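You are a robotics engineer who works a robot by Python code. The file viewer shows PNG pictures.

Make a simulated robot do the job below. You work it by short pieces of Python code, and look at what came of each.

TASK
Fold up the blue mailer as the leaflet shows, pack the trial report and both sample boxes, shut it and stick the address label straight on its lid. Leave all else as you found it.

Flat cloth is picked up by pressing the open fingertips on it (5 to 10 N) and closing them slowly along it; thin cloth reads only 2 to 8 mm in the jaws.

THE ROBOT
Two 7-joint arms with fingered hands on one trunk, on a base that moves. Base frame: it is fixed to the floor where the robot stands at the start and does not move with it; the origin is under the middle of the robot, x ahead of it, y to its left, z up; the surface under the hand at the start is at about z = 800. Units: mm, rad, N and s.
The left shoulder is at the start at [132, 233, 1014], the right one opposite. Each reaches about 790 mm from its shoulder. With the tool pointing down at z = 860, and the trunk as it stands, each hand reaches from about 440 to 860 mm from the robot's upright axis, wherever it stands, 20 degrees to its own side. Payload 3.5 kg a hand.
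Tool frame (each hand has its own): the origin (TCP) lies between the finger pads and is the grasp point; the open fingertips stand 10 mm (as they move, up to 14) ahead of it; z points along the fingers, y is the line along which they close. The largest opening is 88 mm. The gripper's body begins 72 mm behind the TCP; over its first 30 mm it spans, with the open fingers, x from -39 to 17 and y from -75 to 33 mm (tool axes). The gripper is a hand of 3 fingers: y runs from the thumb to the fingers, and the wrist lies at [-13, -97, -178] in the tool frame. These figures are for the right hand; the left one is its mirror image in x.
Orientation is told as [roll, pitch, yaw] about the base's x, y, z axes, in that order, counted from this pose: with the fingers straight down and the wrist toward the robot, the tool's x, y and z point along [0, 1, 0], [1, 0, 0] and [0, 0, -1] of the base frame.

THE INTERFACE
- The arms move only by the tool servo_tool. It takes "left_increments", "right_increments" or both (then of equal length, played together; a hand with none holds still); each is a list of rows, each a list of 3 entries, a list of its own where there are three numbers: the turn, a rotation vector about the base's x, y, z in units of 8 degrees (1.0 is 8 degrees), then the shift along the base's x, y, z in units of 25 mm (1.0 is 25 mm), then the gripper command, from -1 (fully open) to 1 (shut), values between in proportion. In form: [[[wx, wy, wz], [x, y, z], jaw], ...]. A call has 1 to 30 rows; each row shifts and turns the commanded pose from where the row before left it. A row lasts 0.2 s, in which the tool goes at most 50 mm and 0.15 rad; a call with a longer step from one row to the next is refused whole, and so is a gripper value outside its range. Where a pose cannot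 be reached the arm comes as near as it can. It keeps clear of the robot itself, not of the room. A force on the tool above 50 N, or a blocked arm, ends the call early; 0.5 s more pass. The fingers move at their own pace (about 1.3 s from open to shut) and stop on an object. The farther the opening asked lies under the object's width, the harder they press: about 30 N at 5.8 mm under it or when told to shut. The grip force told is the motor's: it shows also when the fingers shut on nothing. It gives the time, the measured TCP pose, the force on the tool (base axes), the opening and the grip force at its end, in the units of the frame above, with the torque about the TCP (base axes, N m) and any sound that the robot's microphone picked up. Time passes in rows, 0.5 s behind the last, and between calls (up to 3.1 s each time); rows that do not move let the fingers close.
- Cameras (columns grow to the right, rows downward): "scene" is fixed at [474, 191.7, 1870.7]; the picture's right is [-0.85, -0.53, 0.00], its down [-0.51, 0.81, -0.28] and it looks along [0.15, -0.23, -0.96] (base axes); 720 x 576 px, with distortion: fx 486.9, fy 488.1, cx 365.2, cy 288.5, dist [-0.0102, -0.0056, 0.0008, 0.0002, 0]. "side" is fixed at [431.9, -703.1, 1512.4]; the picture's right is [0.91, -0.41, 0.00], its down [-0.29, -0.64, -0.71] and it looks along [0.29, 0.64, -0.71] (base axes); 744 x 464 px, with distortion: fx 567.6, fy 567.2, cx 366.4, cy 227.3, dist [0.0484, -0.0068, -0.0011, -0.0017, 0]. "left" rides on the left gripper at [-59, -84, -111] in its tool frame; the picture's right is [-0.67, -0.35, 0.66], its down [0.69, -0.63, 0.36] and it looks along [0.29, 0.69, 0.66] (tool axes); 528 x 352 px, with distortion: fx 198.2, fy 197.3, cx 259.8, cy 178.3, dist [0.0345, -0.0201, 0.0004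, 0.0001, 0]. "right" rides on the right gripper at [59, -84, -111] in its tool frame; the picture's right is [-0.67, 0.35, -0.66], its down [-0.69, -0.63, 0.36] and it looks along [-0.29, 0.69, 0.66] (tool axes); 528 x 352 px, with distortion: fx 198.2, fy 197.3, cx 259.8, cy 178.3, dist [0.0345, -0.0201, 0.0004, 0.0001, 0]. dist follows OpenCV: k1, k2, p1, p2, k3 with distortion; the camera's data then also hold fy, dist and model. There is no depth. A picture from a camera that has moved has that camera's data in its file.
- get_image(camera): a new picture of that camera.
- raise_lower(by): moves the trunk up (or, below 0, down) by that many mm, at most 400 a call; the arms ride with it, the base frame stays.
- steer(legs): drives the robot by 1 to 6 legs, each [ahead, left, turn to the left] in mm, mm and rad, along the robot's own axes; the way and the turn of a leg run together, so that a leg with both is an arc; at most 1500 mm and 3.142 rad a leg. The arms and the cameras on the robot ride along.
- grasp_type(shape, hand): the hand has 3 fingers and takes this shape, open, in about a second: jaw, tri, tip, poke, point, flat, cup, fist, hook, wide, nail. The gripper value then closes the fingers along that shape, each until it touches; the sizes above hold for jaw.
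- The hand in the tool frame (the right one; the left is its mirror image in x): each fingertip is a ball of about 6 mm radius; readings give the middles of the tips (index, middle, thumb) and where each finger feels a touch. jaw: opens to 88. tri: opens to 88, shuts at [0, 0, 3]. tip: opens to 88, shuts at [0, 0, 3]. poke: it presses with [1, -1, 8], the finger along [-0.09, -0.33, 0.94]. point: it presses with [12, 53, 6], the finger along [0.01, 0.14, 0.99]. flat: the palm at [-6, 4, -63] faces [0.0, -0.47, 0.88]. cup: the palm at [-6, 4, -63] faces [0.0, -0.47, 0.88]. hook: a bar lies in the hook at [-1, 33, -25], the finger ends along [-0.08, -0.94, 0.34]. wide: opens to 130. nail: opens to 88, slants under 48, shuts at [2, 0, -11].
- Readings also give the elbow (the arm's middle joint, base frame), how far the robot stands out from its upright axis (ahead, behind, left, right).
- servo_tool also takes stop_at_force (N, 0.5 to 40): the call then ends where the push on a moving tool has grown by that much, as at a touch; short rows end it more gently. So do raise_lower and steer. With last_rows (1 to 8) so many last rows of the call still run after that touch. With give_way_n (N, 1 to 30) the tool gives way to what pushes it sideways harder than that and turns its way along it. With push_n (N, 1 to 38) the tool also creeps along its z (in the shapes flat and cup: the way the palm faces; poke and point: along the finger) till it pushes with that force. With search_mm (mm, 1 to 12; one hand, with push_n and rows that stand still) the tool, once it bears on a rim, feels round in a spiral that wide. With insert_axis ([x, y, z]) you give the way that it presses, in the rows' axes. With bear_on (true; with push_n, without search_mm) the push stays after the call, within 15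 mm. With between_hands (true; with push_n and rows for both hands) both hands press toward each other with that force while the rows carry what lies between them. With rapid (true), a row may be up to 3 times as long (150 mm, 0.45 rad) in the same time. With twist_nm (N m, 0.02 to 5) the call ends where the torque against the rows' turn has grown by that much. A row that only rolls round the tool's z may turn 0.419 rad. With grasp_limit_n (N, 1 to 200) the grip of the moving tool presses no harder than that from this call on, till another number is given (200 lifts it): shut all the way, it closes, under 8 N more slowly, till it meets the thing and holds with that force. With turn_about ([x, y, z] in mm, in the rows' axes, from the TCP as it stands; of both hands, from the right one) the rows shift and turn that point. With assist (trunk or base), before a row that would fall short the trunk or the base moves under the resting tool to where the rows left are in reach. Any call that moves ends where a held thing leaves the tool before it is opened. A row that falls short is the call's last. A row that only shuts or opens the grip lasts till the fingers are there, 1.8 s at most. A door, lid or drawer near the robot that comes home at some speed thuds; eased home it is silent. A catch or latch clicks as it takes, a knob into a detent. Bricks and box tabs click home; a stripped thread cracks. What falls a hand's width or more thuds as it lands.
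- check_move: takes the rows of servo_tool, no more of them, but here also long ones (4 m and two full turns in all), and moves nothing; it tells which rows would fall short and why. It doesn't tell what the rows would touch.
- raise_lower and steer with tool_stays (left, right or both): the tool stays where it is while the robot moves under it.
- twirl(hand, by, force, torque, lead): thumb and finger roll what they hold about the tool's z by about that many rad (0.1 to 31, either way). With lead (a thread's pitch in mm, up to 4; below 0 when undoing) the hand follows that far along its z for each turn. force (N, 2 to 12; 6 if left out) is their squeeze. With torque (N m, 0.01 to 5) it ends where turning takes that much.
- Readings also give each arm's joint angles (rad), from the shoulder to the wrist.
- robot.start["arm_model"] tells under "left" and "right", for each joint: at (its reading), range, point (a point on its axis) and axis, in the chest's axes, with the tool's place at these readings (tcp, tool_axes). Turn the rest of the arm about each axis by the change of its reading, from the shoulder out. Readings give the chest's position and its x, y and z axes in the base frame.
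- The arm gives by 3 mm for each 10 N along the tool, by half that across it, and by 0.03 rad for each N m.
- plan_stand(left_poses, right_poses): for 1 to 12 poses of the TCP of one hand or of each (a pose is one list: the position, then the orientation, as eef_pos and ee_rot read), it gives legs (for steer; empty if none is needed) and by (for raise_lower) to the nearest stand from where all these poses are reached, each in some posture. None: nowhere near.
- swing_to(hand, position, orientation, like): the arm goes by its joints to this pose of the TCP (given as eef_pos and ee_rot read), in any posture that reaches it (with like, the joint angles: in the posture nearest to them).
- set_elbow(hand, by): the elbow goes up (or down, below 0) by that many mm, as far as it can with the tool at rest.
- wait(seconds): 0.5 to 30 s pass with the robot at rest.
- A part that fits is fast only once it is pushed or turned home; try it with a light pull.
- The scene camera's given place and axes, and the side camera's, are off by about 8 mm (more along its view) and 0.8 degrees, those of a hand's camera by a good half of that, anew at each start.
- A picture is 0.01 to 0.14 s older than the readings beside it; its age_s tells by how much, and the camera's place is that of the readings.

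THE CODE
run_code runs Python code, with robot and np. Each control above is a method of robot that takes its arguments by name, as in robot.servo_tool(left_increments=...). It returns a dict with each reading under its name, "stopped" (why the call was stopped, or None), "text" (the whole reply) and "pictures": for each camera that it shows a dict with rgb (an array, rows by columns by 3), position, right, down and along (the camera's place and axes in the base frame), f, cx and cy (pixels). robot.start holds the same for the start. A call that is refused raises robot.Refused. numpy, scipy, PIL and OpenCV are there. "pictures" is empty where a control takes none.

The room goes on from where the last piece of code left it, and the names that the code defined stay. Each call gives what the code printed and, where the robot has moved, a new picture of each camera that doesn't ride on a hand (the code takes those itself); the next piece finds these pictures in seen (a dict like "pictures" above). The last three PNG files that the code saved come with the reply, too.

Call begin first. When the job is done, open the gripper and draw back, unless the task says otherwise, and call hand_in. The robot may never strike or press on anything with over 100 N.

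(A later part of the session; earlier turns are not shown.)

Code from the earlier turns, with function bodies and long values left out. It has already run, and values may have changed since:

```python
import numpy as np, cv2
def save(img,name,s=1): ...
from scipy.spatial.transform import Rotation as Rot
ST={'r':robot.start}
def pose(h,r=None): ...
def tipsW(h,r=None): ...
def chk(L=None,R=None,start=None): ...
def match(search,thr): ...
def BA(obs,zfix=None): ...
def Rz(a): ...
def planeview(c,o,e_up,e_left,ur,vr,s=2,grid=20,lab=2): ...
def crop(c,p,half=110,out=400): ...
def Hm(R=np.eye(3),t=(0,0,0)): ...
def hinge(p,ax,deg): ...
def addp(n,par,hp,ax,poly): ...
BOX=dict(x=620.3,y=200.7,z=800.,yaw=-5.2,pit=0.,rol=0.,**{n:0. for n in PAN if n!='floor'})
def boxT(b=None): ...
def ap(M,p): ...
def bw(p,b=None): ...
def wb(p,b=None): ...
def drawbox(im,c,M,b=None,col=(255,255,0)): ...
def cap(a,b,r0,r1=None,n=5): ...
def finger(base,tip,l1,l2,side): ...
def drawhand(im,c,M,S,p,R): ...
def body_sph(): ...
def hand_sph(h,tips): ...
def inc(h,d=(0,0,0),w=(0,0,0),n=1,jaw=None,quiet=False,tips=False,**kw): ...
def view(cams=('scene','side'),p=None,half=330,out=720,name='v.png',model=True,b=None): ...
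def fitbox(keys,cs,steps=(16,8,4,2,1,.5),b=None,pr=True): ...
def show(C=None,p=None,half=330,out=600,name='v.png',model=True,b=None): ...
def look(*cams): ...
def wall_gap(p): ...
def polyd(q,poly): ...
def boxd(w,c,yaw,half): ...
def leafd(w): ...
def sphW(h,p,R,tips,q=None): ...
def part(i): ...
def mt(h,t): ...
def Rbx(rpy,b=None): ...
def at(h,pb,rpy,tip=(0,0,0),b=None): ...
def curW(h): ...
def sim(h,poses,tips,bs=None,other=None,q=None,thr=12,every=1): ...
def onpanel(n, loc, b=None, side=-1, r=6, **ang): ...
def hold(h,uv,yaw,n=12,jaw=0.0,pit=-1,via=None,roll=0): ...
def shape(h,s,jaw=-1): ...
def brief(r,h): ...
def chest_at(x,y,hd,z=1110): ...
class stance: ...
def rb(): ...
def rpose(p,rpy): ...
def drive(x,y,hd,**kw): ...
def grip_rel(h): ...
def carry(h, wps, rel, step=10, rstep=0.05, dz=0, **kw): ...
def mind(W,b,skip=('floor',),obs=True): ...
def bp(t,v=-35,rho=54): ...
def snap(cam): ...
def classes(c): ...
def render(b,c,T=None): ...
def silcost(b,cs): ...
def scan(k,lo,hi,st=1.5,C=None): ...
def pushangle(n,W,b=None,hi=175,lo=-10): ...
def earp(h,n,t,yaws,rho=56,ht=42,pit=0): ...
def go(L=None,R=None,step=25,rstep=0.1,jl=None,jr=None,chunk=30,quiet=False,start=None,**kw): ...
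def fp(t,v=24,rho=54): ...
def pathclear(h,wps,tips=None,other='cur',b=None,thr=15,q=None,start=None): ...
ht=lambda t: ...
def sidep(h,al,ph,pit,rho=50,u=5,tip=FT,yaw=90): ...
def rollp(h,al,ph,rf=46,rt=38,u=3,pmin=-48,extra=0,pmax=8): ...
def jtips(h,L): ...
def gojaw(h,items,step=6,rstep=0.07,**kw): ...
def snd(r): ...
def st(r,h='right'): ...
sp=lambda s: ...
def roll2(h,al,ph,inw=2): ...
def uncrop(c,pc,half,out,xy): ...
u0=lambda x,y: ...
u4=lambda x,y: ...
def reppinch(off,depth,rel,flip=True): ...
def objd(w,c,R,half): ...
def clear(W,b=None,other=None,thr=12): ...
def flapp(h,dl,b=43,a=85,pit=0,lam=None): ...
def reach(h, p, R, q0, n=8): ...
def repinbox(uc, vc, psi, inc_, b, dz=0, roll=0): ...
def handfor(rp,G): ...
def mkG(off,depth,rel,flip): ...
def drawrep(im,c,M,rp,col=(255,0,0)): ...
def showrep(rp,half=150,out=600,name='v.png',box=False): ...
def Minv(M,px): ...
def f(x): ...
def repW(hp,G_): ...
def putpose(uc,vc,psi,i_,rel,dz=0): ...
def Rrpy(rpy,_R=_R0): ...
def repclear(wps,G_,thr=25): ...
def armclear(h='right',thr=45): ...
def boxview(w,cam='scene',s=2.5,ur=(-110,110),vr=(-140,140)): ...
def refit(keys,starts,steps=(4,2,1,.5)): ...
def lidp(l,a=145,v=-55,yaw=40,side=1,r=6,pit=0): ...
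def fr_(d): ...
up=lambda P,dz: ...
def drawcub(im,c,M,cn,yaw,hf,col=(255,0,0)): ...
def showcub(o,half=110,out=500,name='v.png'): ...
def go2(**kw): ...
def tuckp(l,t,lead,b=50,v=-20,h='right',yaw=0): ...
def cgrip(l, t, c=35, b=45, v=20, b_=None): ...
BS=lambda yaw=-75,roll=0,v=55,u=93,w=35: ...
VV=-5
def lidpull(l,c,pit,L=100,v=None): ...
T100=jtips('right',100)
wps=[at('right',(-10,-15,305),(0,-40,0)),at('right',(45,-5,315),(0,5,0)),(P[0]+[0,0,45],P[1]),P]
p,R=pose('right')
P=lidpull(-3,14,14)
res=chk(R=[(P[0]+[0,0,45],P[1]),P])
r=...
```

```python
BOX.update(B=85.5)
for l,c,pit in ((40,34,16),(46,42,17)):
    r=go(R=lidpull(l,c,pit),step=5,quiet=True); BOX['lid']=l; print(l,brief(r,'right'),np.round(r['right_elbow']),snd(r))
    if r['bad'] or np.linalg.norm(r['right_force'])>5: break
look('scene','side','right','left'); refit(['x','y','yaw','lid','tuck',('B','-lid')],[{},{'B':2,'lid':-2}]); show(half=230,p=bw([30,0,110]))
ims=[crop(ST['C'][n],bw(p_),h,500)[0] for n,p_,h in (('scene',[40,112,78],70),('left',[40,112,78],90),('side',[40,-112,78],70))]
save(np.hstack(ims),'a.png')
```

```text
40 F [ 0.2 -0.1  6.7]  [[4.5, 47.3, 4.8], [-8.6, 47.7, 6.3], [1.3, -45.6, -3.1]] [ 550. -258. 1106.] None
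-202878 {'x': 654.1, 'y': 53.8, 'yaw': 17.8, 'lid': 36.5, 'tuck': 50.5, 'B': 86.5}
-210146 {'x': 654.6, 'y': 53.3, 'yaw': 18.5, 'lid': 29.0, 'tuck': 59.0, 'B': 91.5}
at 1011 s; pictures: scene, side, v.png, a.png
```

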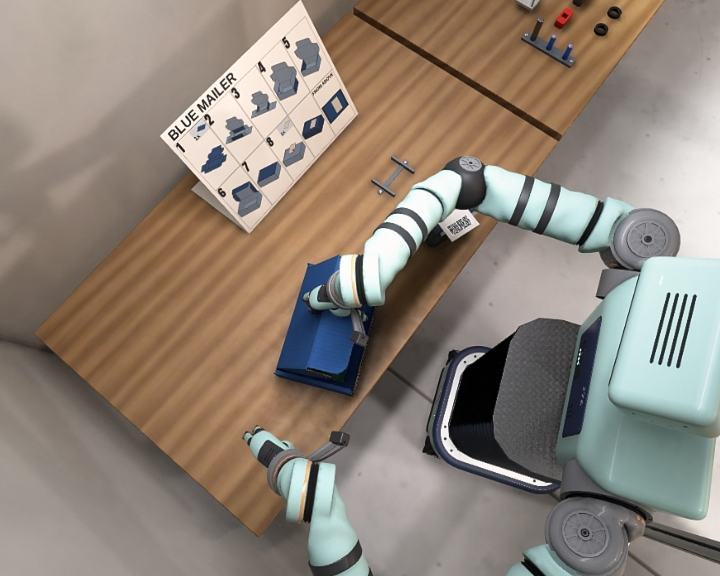

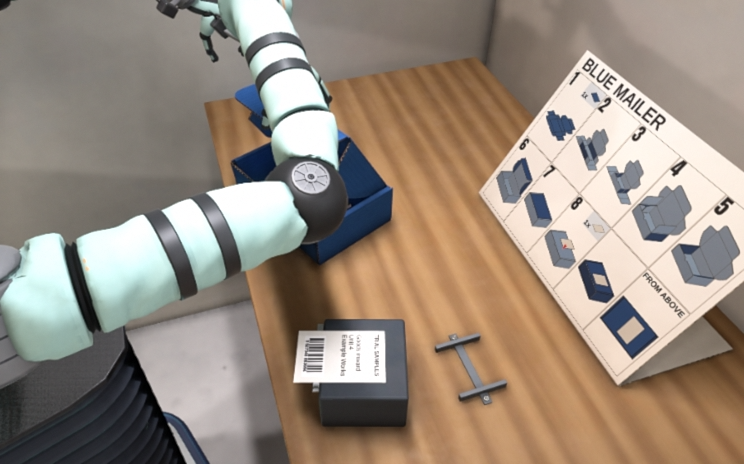

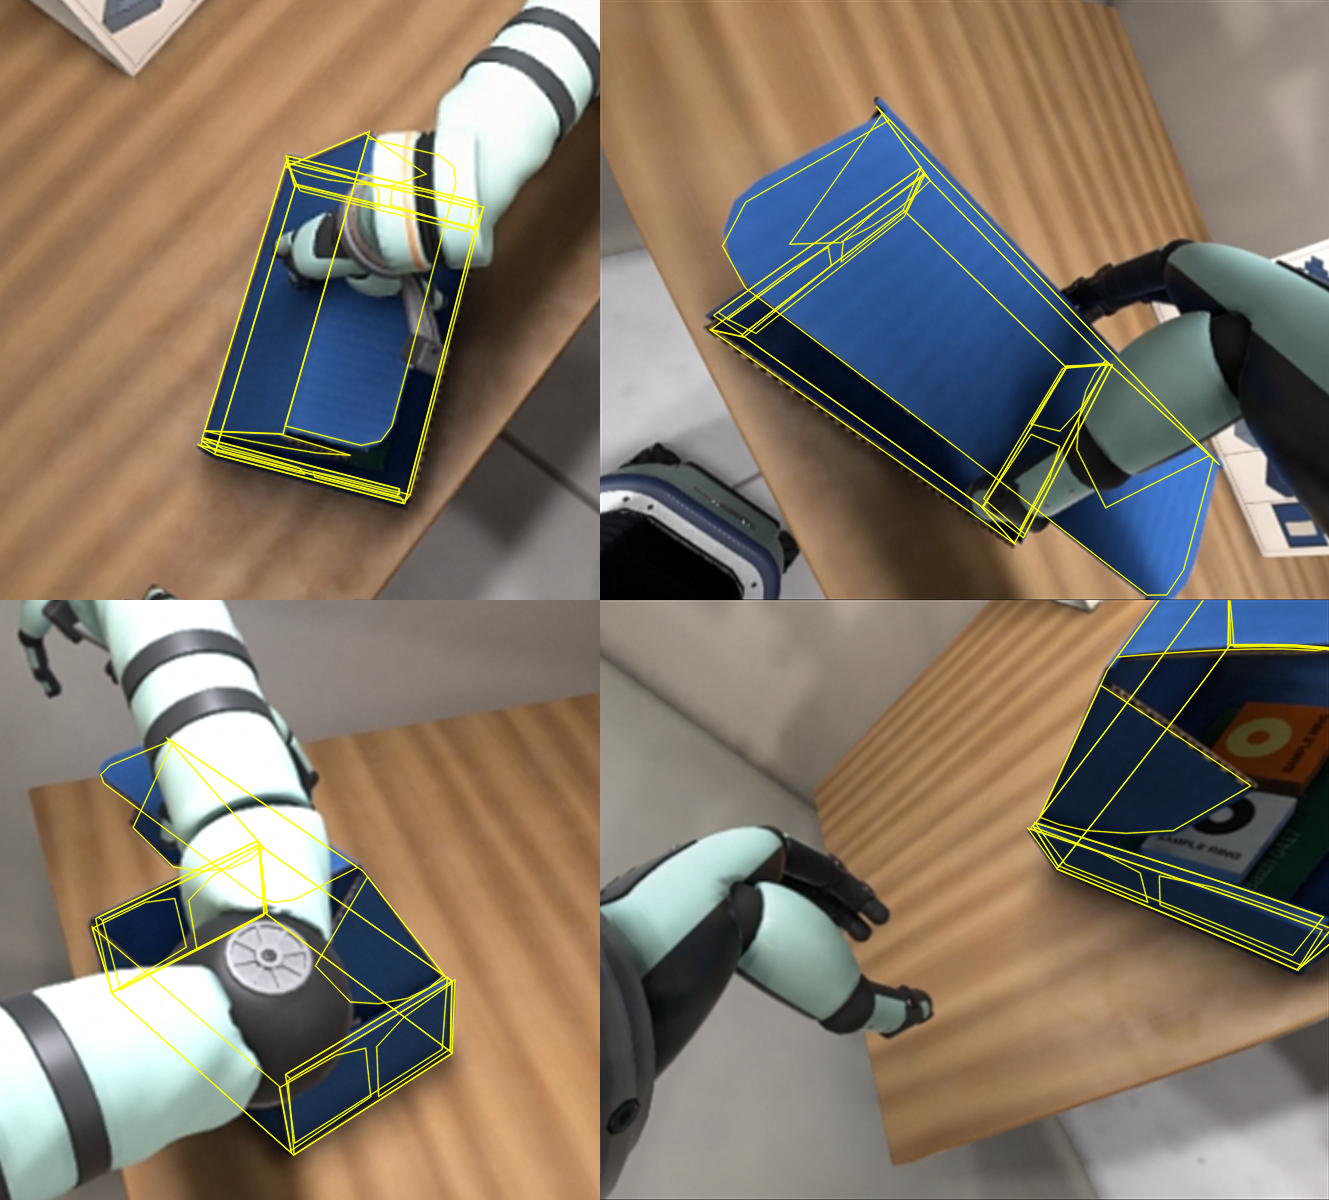

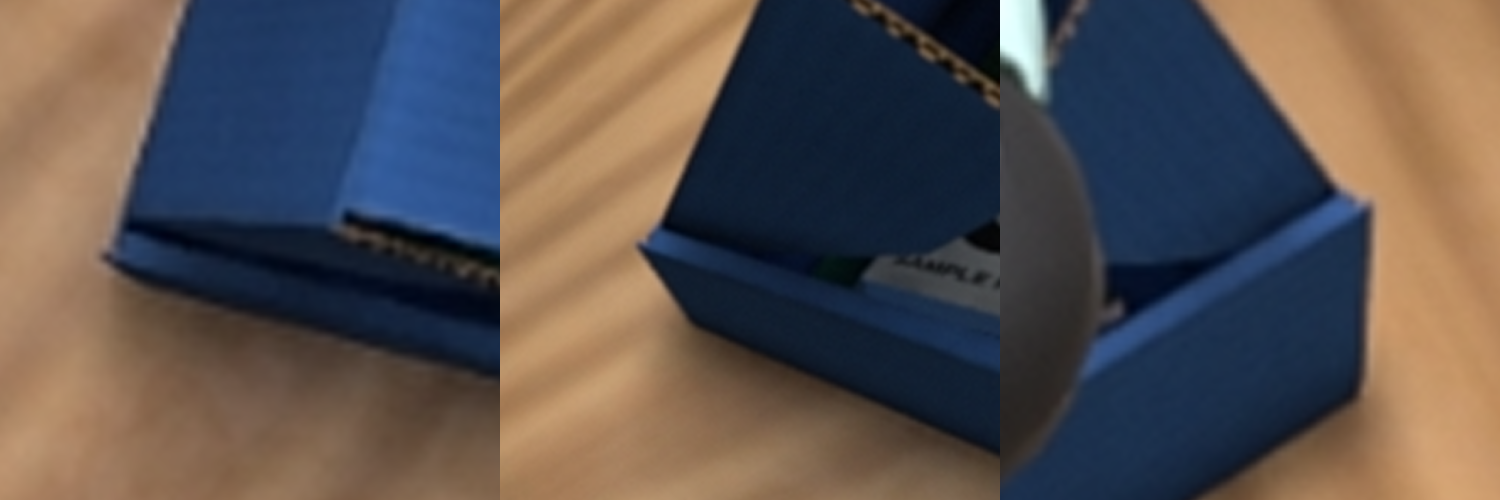

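```python
r=inc('right',n=3,quiet=True); print(brief(r,'right'),r['right_finger_force'],np.round(np.array(r['right_moment'])@Rz(BOX['yaw']),2))
print(np.round([wb(t) for t in tipsW('right')]),onpanel('tuck',(382.5,0),side=0,r=0).round(),onpanel('tuck',(313.5,0),side=0,r=0).round())
axv=Rz(BOX['yaw'])@[0,1,0]
p,R=pose('right'); ft=p+R@[-2,50,2.8]
Rn=Rot.from_rotvec(axv*np.radians(12)).as_matrix()@R
chk(R=(ft-Rn@[-2,50,2.8],Rn))
r=go(R=(ft-Rn@[-2,50,2.8],Rn),step=4,rstep=0.04); r=inc('right',n=3,quiet=True); print(brief(r,'right'),r['right_finger_force'])
look('scene','side','right','left'); refit(['x','y','yaw','lid','tuck',('B','-lid')],[{},{'B':-2,'lid':3,'tuck':4}]); show(half=230,p=bw([30,0,110]))
```

```text
F [0.5 1.  7. ]  [[5.2, 46.6, 5.3], [-9.6, 47.0, 5.9], [-0.2, -45.7, -2.5]] 0.0 [-0.01 -0.56  0.  ]
[[ 17.   3. 186.]
 [ 18. -11. 185.]
 [-78.  -2. 214.]] [-70.  -0. 213.] [ -1.  -0. 212.]
every row is in reach
right fingertips at the last pose, as now bent (base frame): [[671.0, 61.0, 982.0], [676.0, 47.0, 981.0], [590.0, 28.0, 1031.0]]
R [ 633.3   42.6 1007.7] [-0.1 28.3 18.7] F [ 1.3  0.2 -0.4] w 86.7 g 0.1 elb [ 543. -232. 1127.] 
  > right_touch: [-, [-9.1, 43.6, 8.6], -]
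F [0.6 0.6 2.3]  [[5.0, 45.8, 7.7], [-8.4, 46.8, 8.1], -] 0.0
-219612 {'x': 649.6, 'y': 52.8, 'yaw': 18.5, 'lid': 31.0, 'tuck': 58.0, 'B': 90.5}
-218751 {'x': 648.6, 'y': 52.3, 'yaw': 18.8, 'lid': 32.0, 'tuck': 58.0, 'B': 89.5}
at 1017 s; pictures: scene, side, v.png
```

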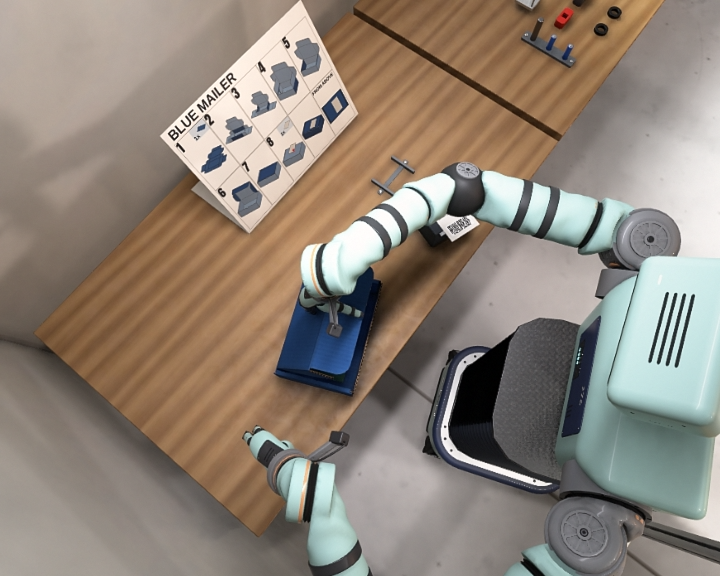

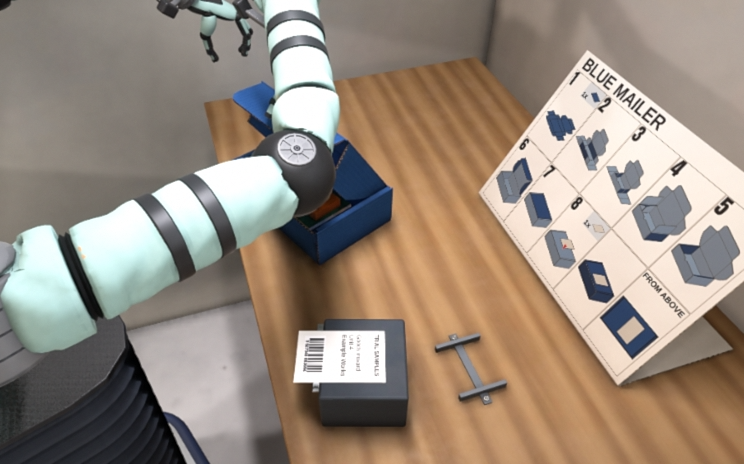

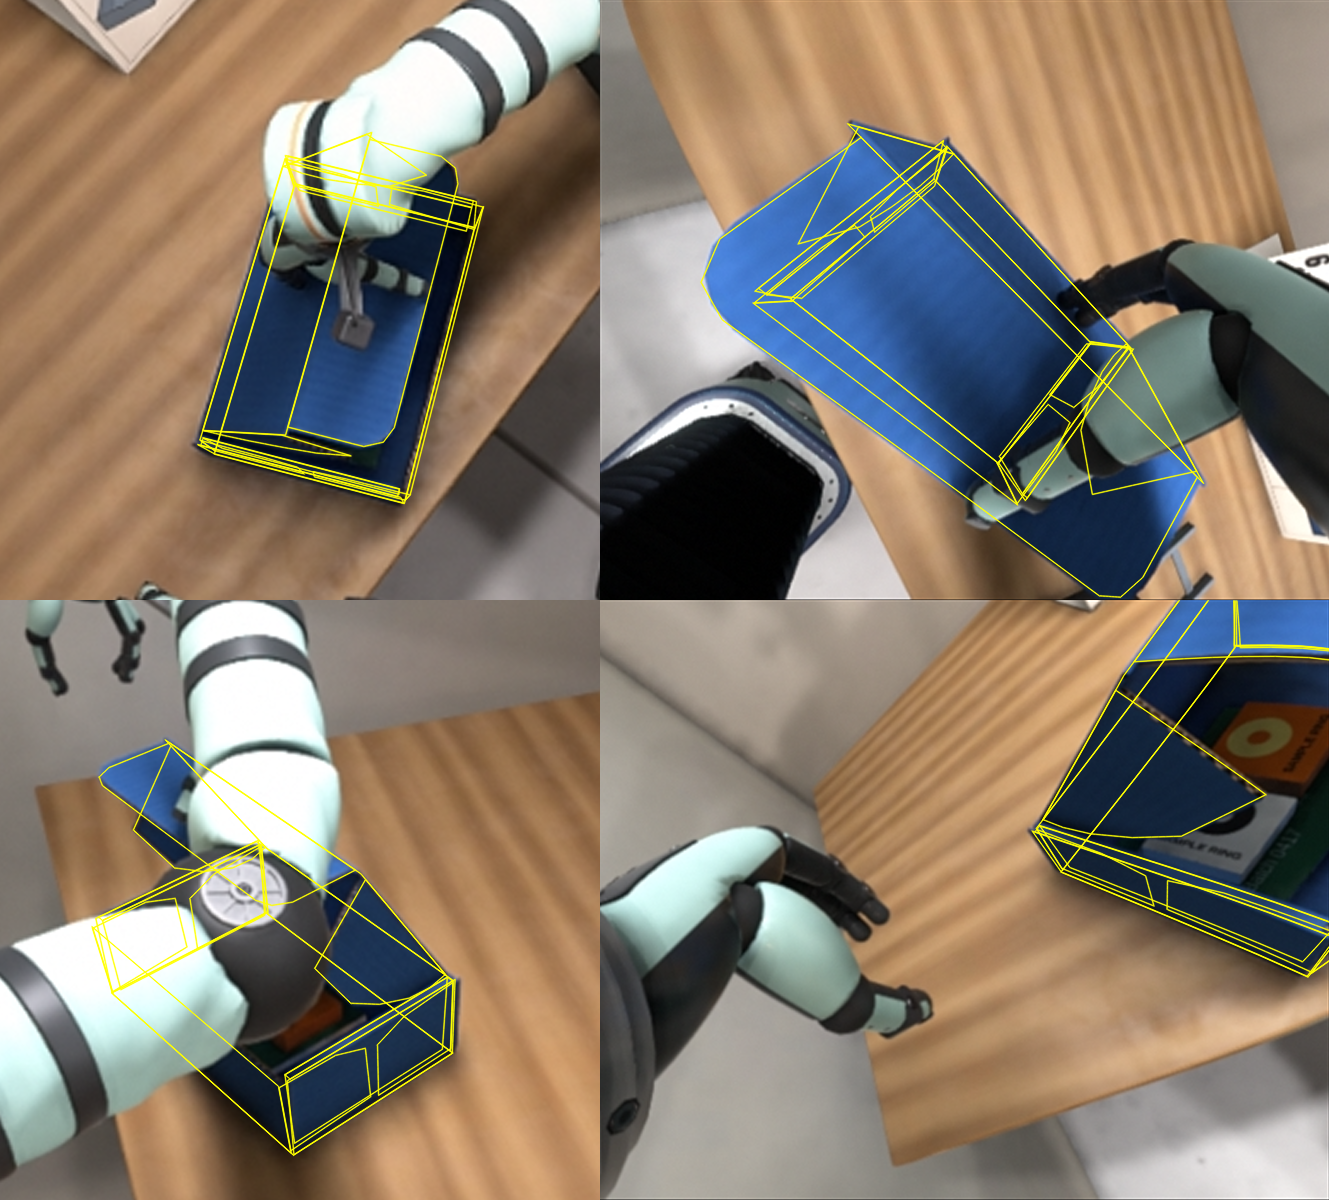

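```python
BOX.update(x=652.6,y=52.3,yaw=18.5,B=87.5,lid=34)
wl=[at('left',(0,275,150),(0,0,-50)),at('left',(-10,265,85),(0,0,-80))]
pathclear('left',wl,thr=25); res=chk(L=wl)
if 'every row' in res['text']: r=go(L=wl,chunk=4)
look('scene','side','right','left'); refit(['lid','tuck',('B','-lid')],[{},{'B':-2,'lid':2}])
l0=BOX['lid']; print(wb(pose('right')[0]).round(), wb(lidpull(l0,33,28)[0]).round())
for l,c,pit in ((l0+4,36,27),(l0+9,42,24),(l0+14,48,21)):
    r=go(R=lidpull(l,c,pit),step=4,quiet=True); BOX['lid']=l; r=inc('right',n=2,quiet=True); print(l,brief(r,'right'),np.round(r['right_elbow']),snd(r))
    if np.linalg.norm(r['right_force'])>6: break
look('scene','side','right','left'); refit(['lid','tuck',('B','-lid')],[{},{'B':-2,'lid':2}]); show(half=230,p=bw([30,0,110]))
```

```text
left path: {} joint (0.61, 5)  gap 115
every row is in reach
left fingertips at the last pose, as now bent (base frame): [[567.0, 275.0, 881.0], [579.0, 282.0, 881.0], [546.0, 324.0, 882.0]]
L [559.5 302.5 883.3] [  0.1  -0.2 -61.5] F [0.2 0.1 0.2] w 39.5 g 0.1 elb [ 230.  423. 1045.] gap 135
  > right_touch: [-, [-8.2, 47.2, 7.5], -]
-223712 {'lid': 34.0, 'tuck': 48.0, 'B': 89.0}
-219446 {'lid': 39.0, 'tuck': 40.5, 'B': 86.0}
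[-21.  -3. 208.] [-22.  -3. 211.]
38.0 F [ 1.  -0.1  0.9]  [-, [-8.8, 47.0, 7.3], -] [ 548. -240. 1123.] None
43.0 F [1.2 0.1 1.1]  [-, [-8.9, 47.1, 7.5], -] [ 547. -249. 1110.] None
48.0 F [ 1.2 -0.2  2.6]  [-, [-8.8, 49.7, 8.2], -] [ 546. -255. 1101.] None
-220477 {'lid': 46.0, 'tuck': 48.0, 'B': 89.0}
-218964 {'lid': 48.0, 'tuck': 47.5, 'B': 88.0}
at 1026 s; pictures: scene, side, v.png
```

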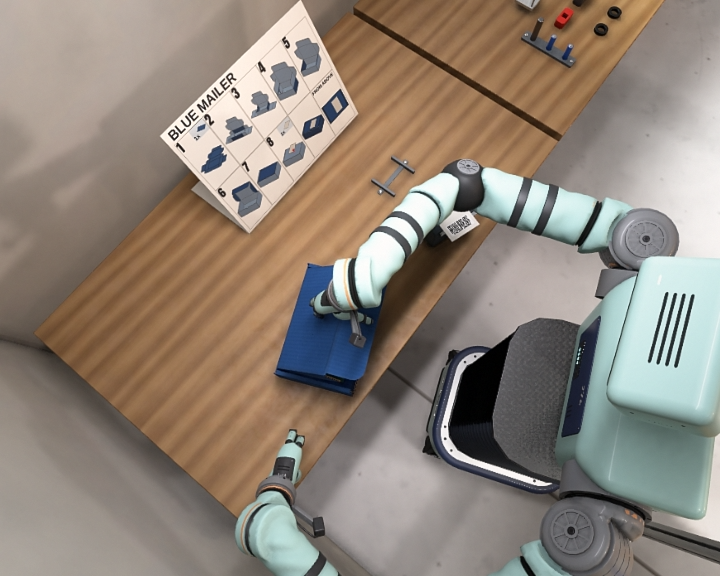

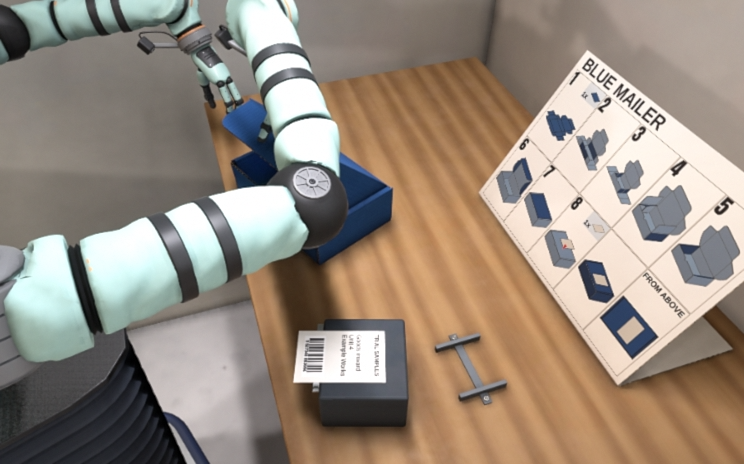

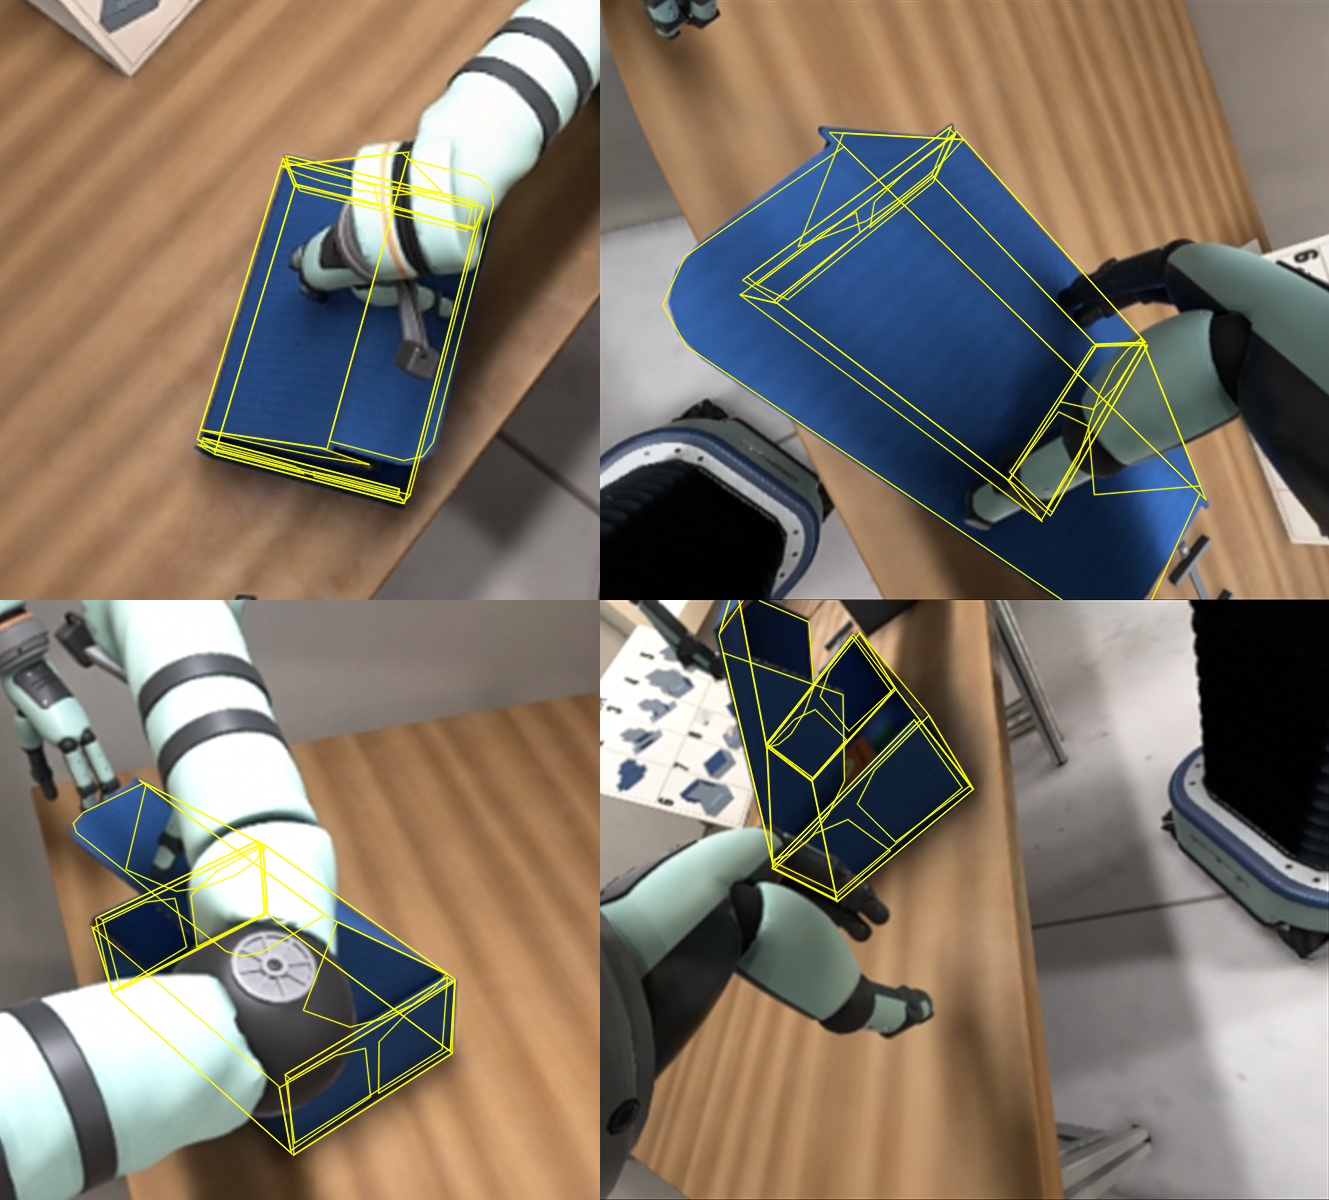

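```python
BOX.update(lid=45,tuck=51,B=89)
def cg(l,t,c,b):
    P,L,pit=cgrip(l,t,c=c,b=b,v=VV); return P,float(np.clip(1-(L-12)/44,-1,1)),L,pit
SEQ=[(45,51,50,44),(46,62,52,44),(47,72,55,44),(49,82,58,44),(52,92,60,44),(55,99,62,44),(59,103,62,44),(63,103,62,44),(67,103,62,44),(71,103,62,44)]
for s_ in SEQ:
    P,j,L,pit=cg(*s_); print(s_,wb(P[0]).round(),round(L),round(pit),'tip',onpanel('tuck',(382.5,0),side=0,r=0,lid=s_[0],tuck=s_[1]).round())
chk(R=[cg(*s_)[0] for s_ in SEQ])
def cstep(s_):
    P,j,L,pit=cg(*s_); r=gojaw('right',[(P,j)],step=3,rstep=0.04); r=inc('right',n=2,jaw=j,quiet=True)
    print(s_,brief(r,'right'),'L',round(L),r['right_grip_width'],r['right_finger_force'],np.round([wb(t)[[0,2]] for t in tipsW('right')[1:]]).tolist(),snd(r)); return r
for s_ in SEQ[:4]:
    r=cstep(s_); BOX.update(lid=s_[0],tuck=s_[1])
    if np.linalg.norm(r['right_force'])>10: break
look('scene','side','right','left'); refit(['lid','tuck',('B','-lid')],[{},{'lid':6,'tuck':-12}]); show(half=230,p=bw([30,0,110]))
```

```text
(45, 51, 50, 44) [-28.  -5. 179.] 91 22 tip [-96.  -0. 184.]
(46, 62, 52, 44) [-29.  -5. 172.] 90 17 tip [-95.  -0. 168.]
(47, 72, 55, 44) [-29.  -5. 165.] 89 12 tip [-92.   0. 154.]
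(49, 82, 58, 44) [-30.  -5. 157.] 87 7 tip [-88.  -0. 138.]
(52, 92, 60, 44) [-31.  -5. 147.] 84 1 tip [-82.  -0. 121.]
(55, 99, 62, 44) [-31.  -5. 139.] 81 -4 tip [-76.   0. 108.]
(59, 103, 62, 44) [-34.  -5. 130.] 79 -9 tip [-74.  -0.  95.]
(63, 103, 62, 44) [-38.  -5. 122.] 79 -13 tip [-75.  -0.  84.]
(67, 103, 62, 44) [-40.  -5. 113.] 79 -17 tip [-75.   0.  73.]
(71, 103, 62, 44) [-43.  -5. 105.] 79 -21 tip [-74.  -0.  62.]
every row is in reach
right fingertips at the last pose, as now bent (base frame): [[657.0, 53.0, 920.0], [662.0, 40.0, 919.0], [570.0, 19.0, 884.0]]
(45, 51, 50, 44) F [0.9 0.4 1. ]  [[4.9, 44.1, 8.0], [-8.7, 44.1, 8.3], -] L 91 77.7 0.1 [[13.0, 158.0], [-72.0, 193.0]] None
(46, 62, 52, 44) F [0.  0.4 0.3]  [-, -, [0.0, -42.7, 7.0]] L 90 78.9 0.1 [[12.0, 156.0], [-75.0, 183.0]] None
(47, 72, 55, 44) F [-0.8 -1.2  0.3]  [-, -, [0.4, -41.9, 5.8]] L 89 75.1 0.1 [[15.0, 153.0], [-73.0, 174.0]] None
(49, 82, 58, 44) F [-2.3 -0.5  1.4]  [-, -, [0.3, -40.7, 5.6]] L 87 75.7 0.1 [[14.0, 147.0], [-76.0, 159.0]] None
-202030 {'lid': 49.0, 'tuck': 78.5, 'B': 89.0}
-199229 {'lid': 54.0, 'tuck': 74.0, 'B': 85.5}
at 1034 s; pictures: scene, side, v.png
```

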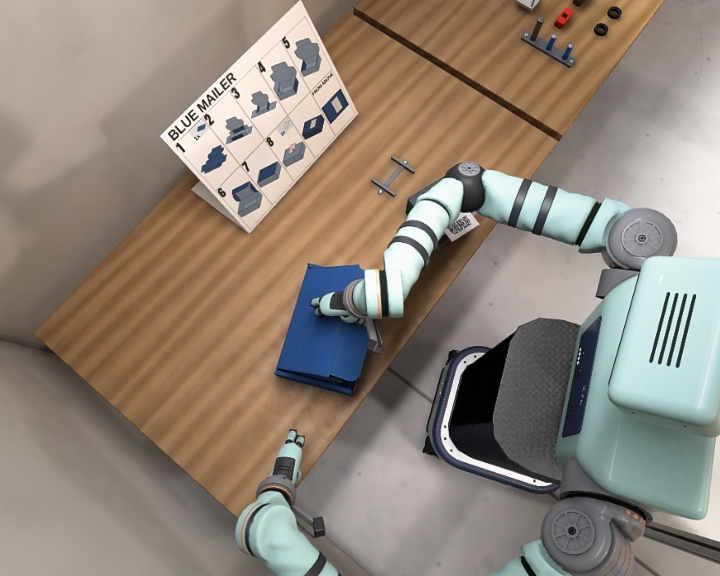

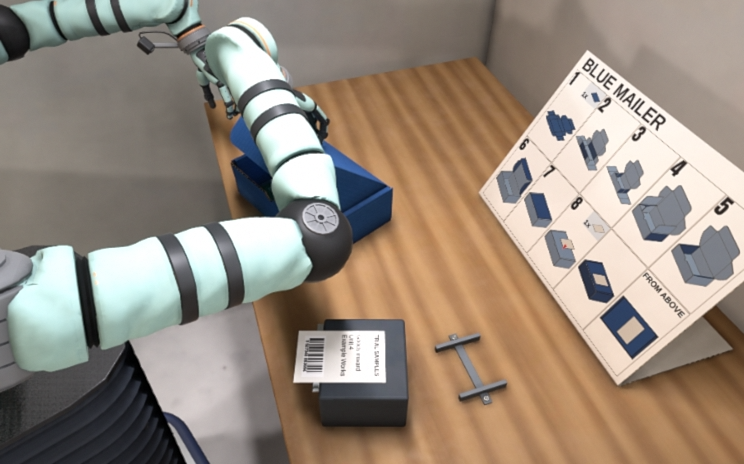

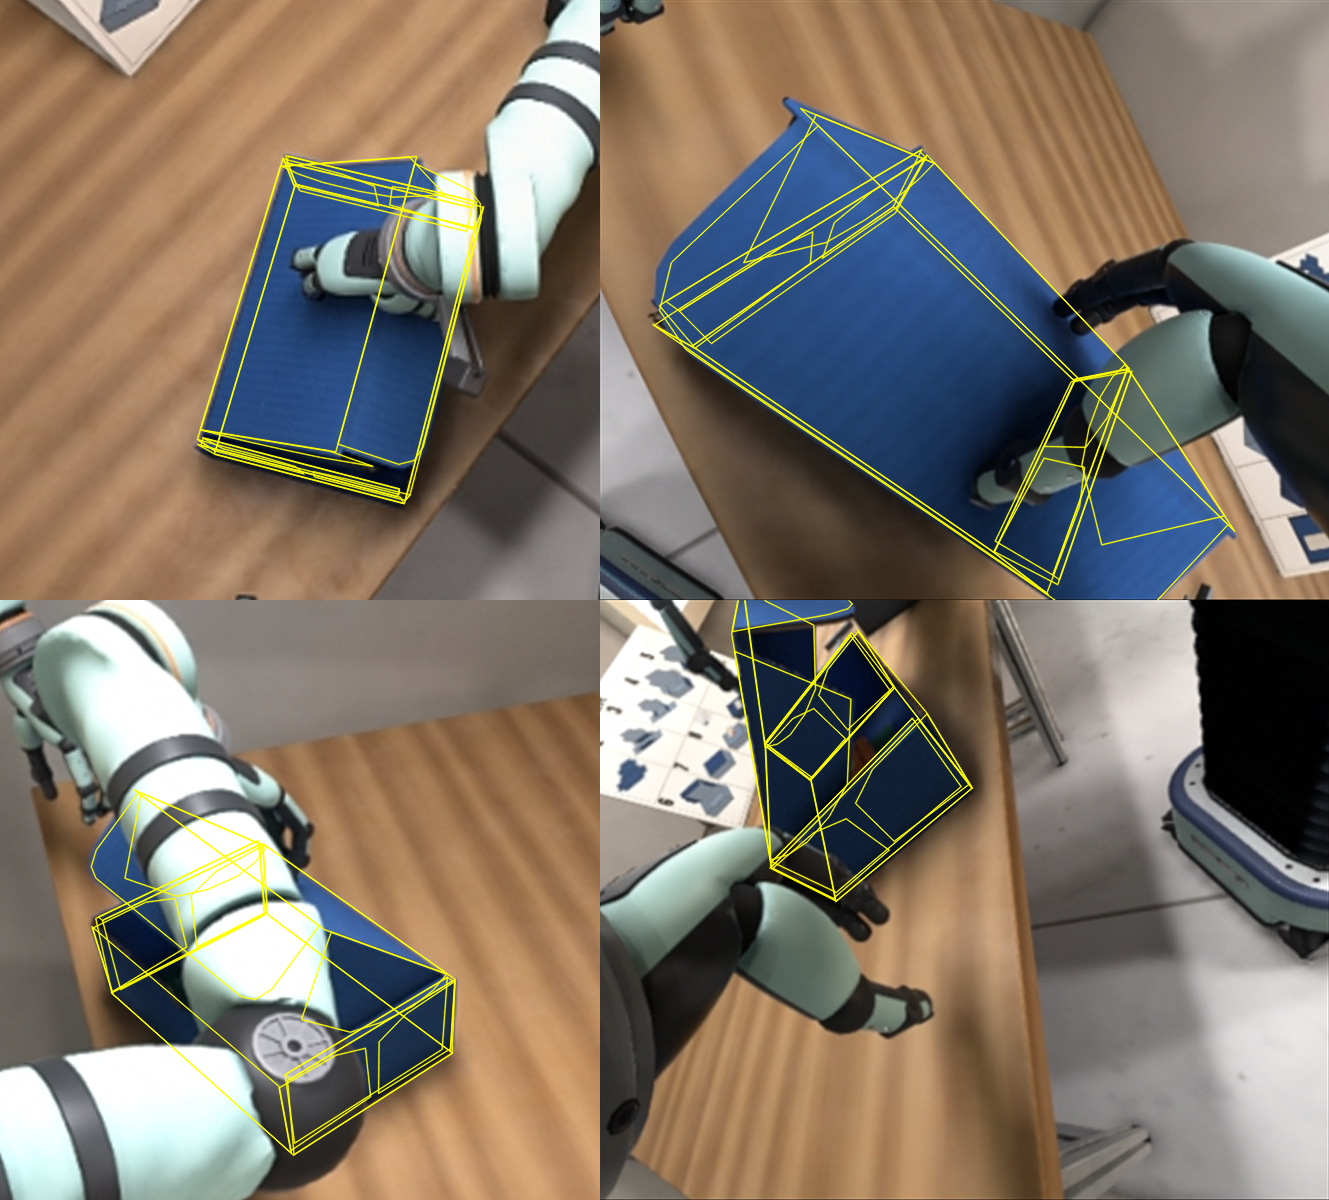

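```python
for s_ in SEQ[4:7]:
    r=cstep(s_); BOX.update(lid=s_[0],tuck=s_[1])
    if np.linalg.norm(r['right_force'])>10: break
look('scene','side','right','left'); refit(['x','y','lid','tuck',('B','-lid')],[{},{'lid':2,'tuck':-8}]); show(half=230,p=bw([30,0,110]))
print('tip',onpanel('tuck',(382.5,0),side=0,r=0).round(1))
ims=[crop(ST['C'][n],bw(p_),h,600)[0] for n,p_,h in (('right',[-80,60,85],70),('left',[-80,100,90],70),('side',[-80,-90,85],70))]
save(np.hstack(ims),'a.png')
```

```text
(52, 92, 60, 44) F [-3.3  0.5  2.4]  [-, -, [-0.2, -40.0, 4.8]] L 84 70.8 0.0 [[11.0, 144.0], [-75.0, 146.0]] None
(55, 99, 62, 44) F [-2.3 -0.9  2.5]  [-, -, [-0.7, -37.3, 6.3]] L 81 69.3 0.1 [[7.0, 139.0], [-75.0, 133.0]] None
(59, 103, 62, 44) F [-2.8 -0.5  1.3]  [[4.9, 37.0, 8.4], [-8.6, 36.2, 7.5], [0.1, -38.0, 5.4]] L 79 68.5 0.0 [[6.0, 132.0], [-74.0, 119.0]] None
-200446 {'x': 661.6, 'y': 56.3, 'lid': 56.5, 'tuck': 96.0, 'B': 93.0}
-200468 {'x': 662.1, 'y': 55.8, 'lid': 56.5, 'tuck': 95.5, 'B': 93.0}
tip [-87.8   0.   93.8]
at 1040 s; pictures: scene, side, v.png, a.png
```

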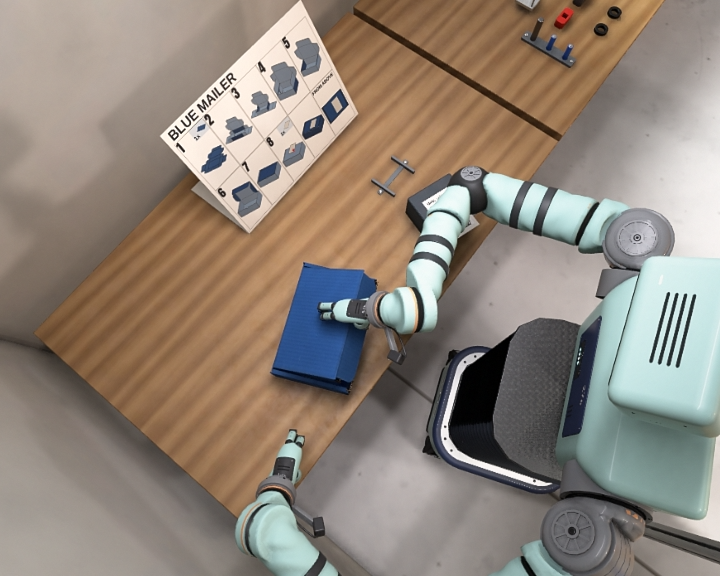

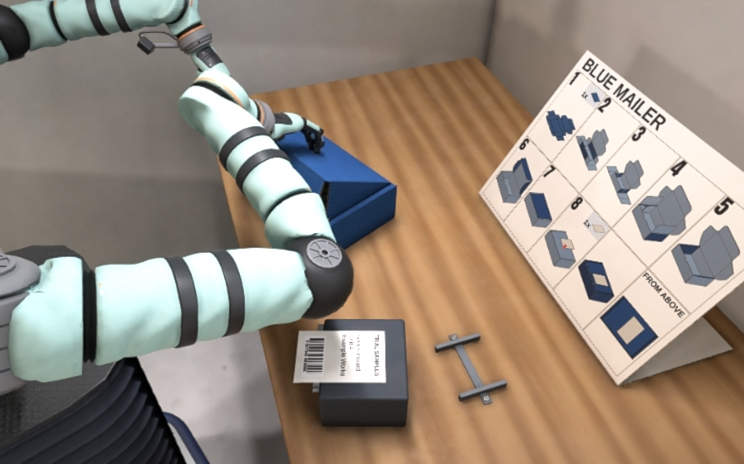

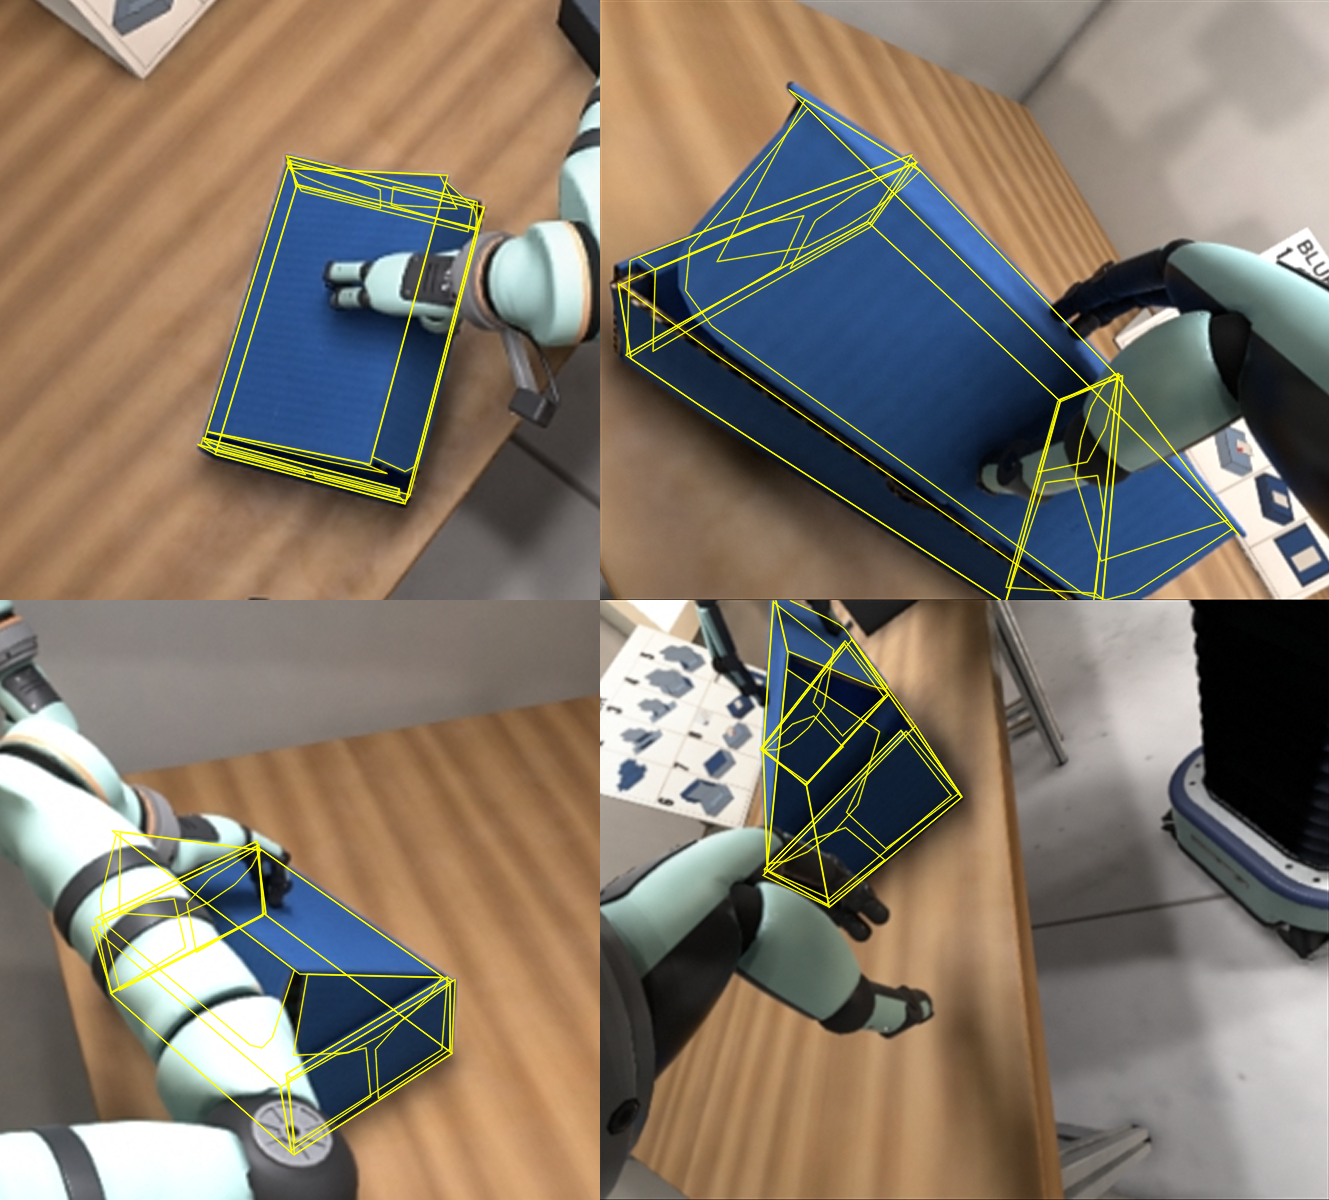

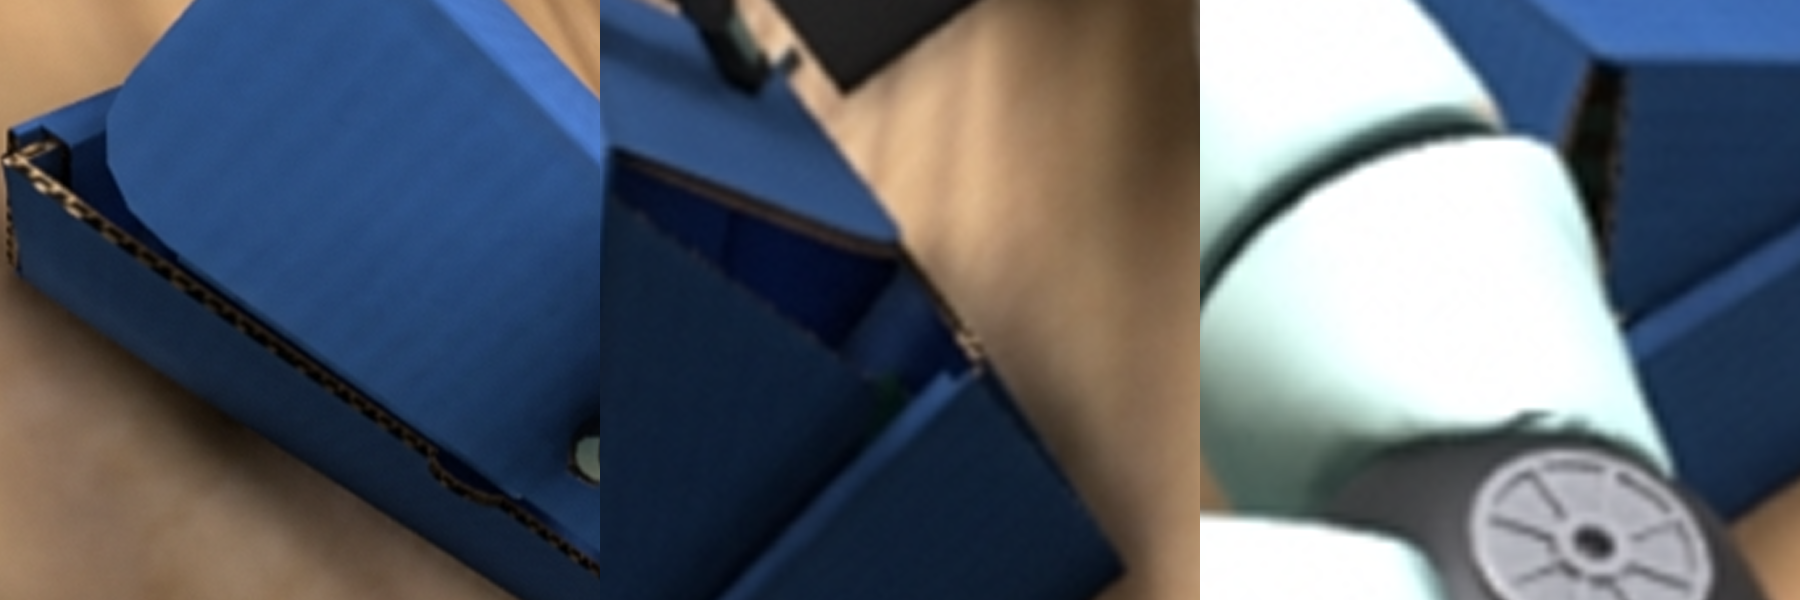

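```python
BOX.update(x=661.8,y=56,B=91,lid=58.5,tuck=97)
TC=jtips('left',13)
for yw,ro,v in ((-75,-15,20),(-65,-15,25),(-55,-20,25),(-65,-25,25)):
    P=at('left',(96,v,40),(ro,0,yw),(0,0,3)); wl=[at('left',(30,250,150),(0,0,-70)),at('left',(105,150,125),(ro,0,yw)),at('left',(105,v+10,110),(ro,0,yw)),P]
    print(yw,ro,v); pathclear('left',wl,tips=TC,thr=25); chk(L=wl)
    print(clear(sphW('left',*at('left',(91,v,40),(ro,0,yw),(0,0,3)),TC),None,None,12))
```

```text
-75 -15 20
left path: {'B': (5, 'idx', '29/29'), 'lid': (8, 'thumb', '29/29')} joint (0.0, 5) IKFAIL gap 130
left hand would fall short: row 2, 3, 4 (row 2: the arm is stretched; short by 25.0 mm and 0.052 rad; the last pose is in reach with the trunk moved by -150.0 mm; with assist the robot looks for a place from which the rows are in reach)
left fingertips at the last pose, as now bent (base frame): [[758.0, 81.0, 841.0], [769.0, 88.0, 837.0], [733.0, 128.0, 841.0]]
{'B': 'idx0', 'lid': 'thumb3'}
-65 -15 25
left path: {'B': (4, 'thumb', '28/28'), 'lid': (4, 'thumb', '28/28')} joint (0.0, 5) IKFAIL gap 130
left hand would fall short: row 2, 3, 4 (row 2: the arm is stretched; short by 7.0 mm and 0.017 rad; the last pose is in reach with the trunk moved by -150.0 mm; with assist the robot looks for a place from which the rows are in reach)
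left fingertips at the last pose, as now bent (base frame): [[760.0, 88.0, 841.0], [770.0, 97.0, 837.0], [727.0, 130.0, 841.0]]
{'B': 'thumb-1', 'lid': 'thumb-1'}
-55 -20 25
left path: {'B': (2, 'thumb', '28/28'), 'lid': (2, 'thumb', '28/28')} joint (0.09, 4) IKFAIL gap 130
left hand would fall short: row 3, 4 (row 3: the arm is stretched; short by 34.0 mm and 0.0 rad; the last pose is in reach with the trunk moved by -100.0 mm; with assist the robot looks for a place from which the rows are in reach)
left fingertips at the last pose, as now bent (base frame): [[764.0, 90.0, 841.0], [772.0, 101.0, 837.0], [724.0, 126.0, 841.0]]
{'B': 'thumb-2', 'lid': 'thumb-2'}
-65 -25 25
left path: {'B': (6, 'thumb', '28/28'), 'lid': (10, 'thumb', '26/28')} joint (0.04, 5) IKFAIL gap 130
left hand would fall short: row 2, 3, 4 (row 2: the arm is stretched; short by 32.0 mm and 0.105 rad; the last pose is in reach with the trunk moved by -150.0 mm; with assist the robot looks for a place from which the rows are in reach)
left fingertips at the last pose, as now bent (base frame): [[760.0, 88.0, 842.0], [770.0, 96.0, 836.0], [728.0, 130.0, 841.0]]
{'B': 'thumb1', 'lid': 'thumb5'}
at 1040 s; pictures: scene, side
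```

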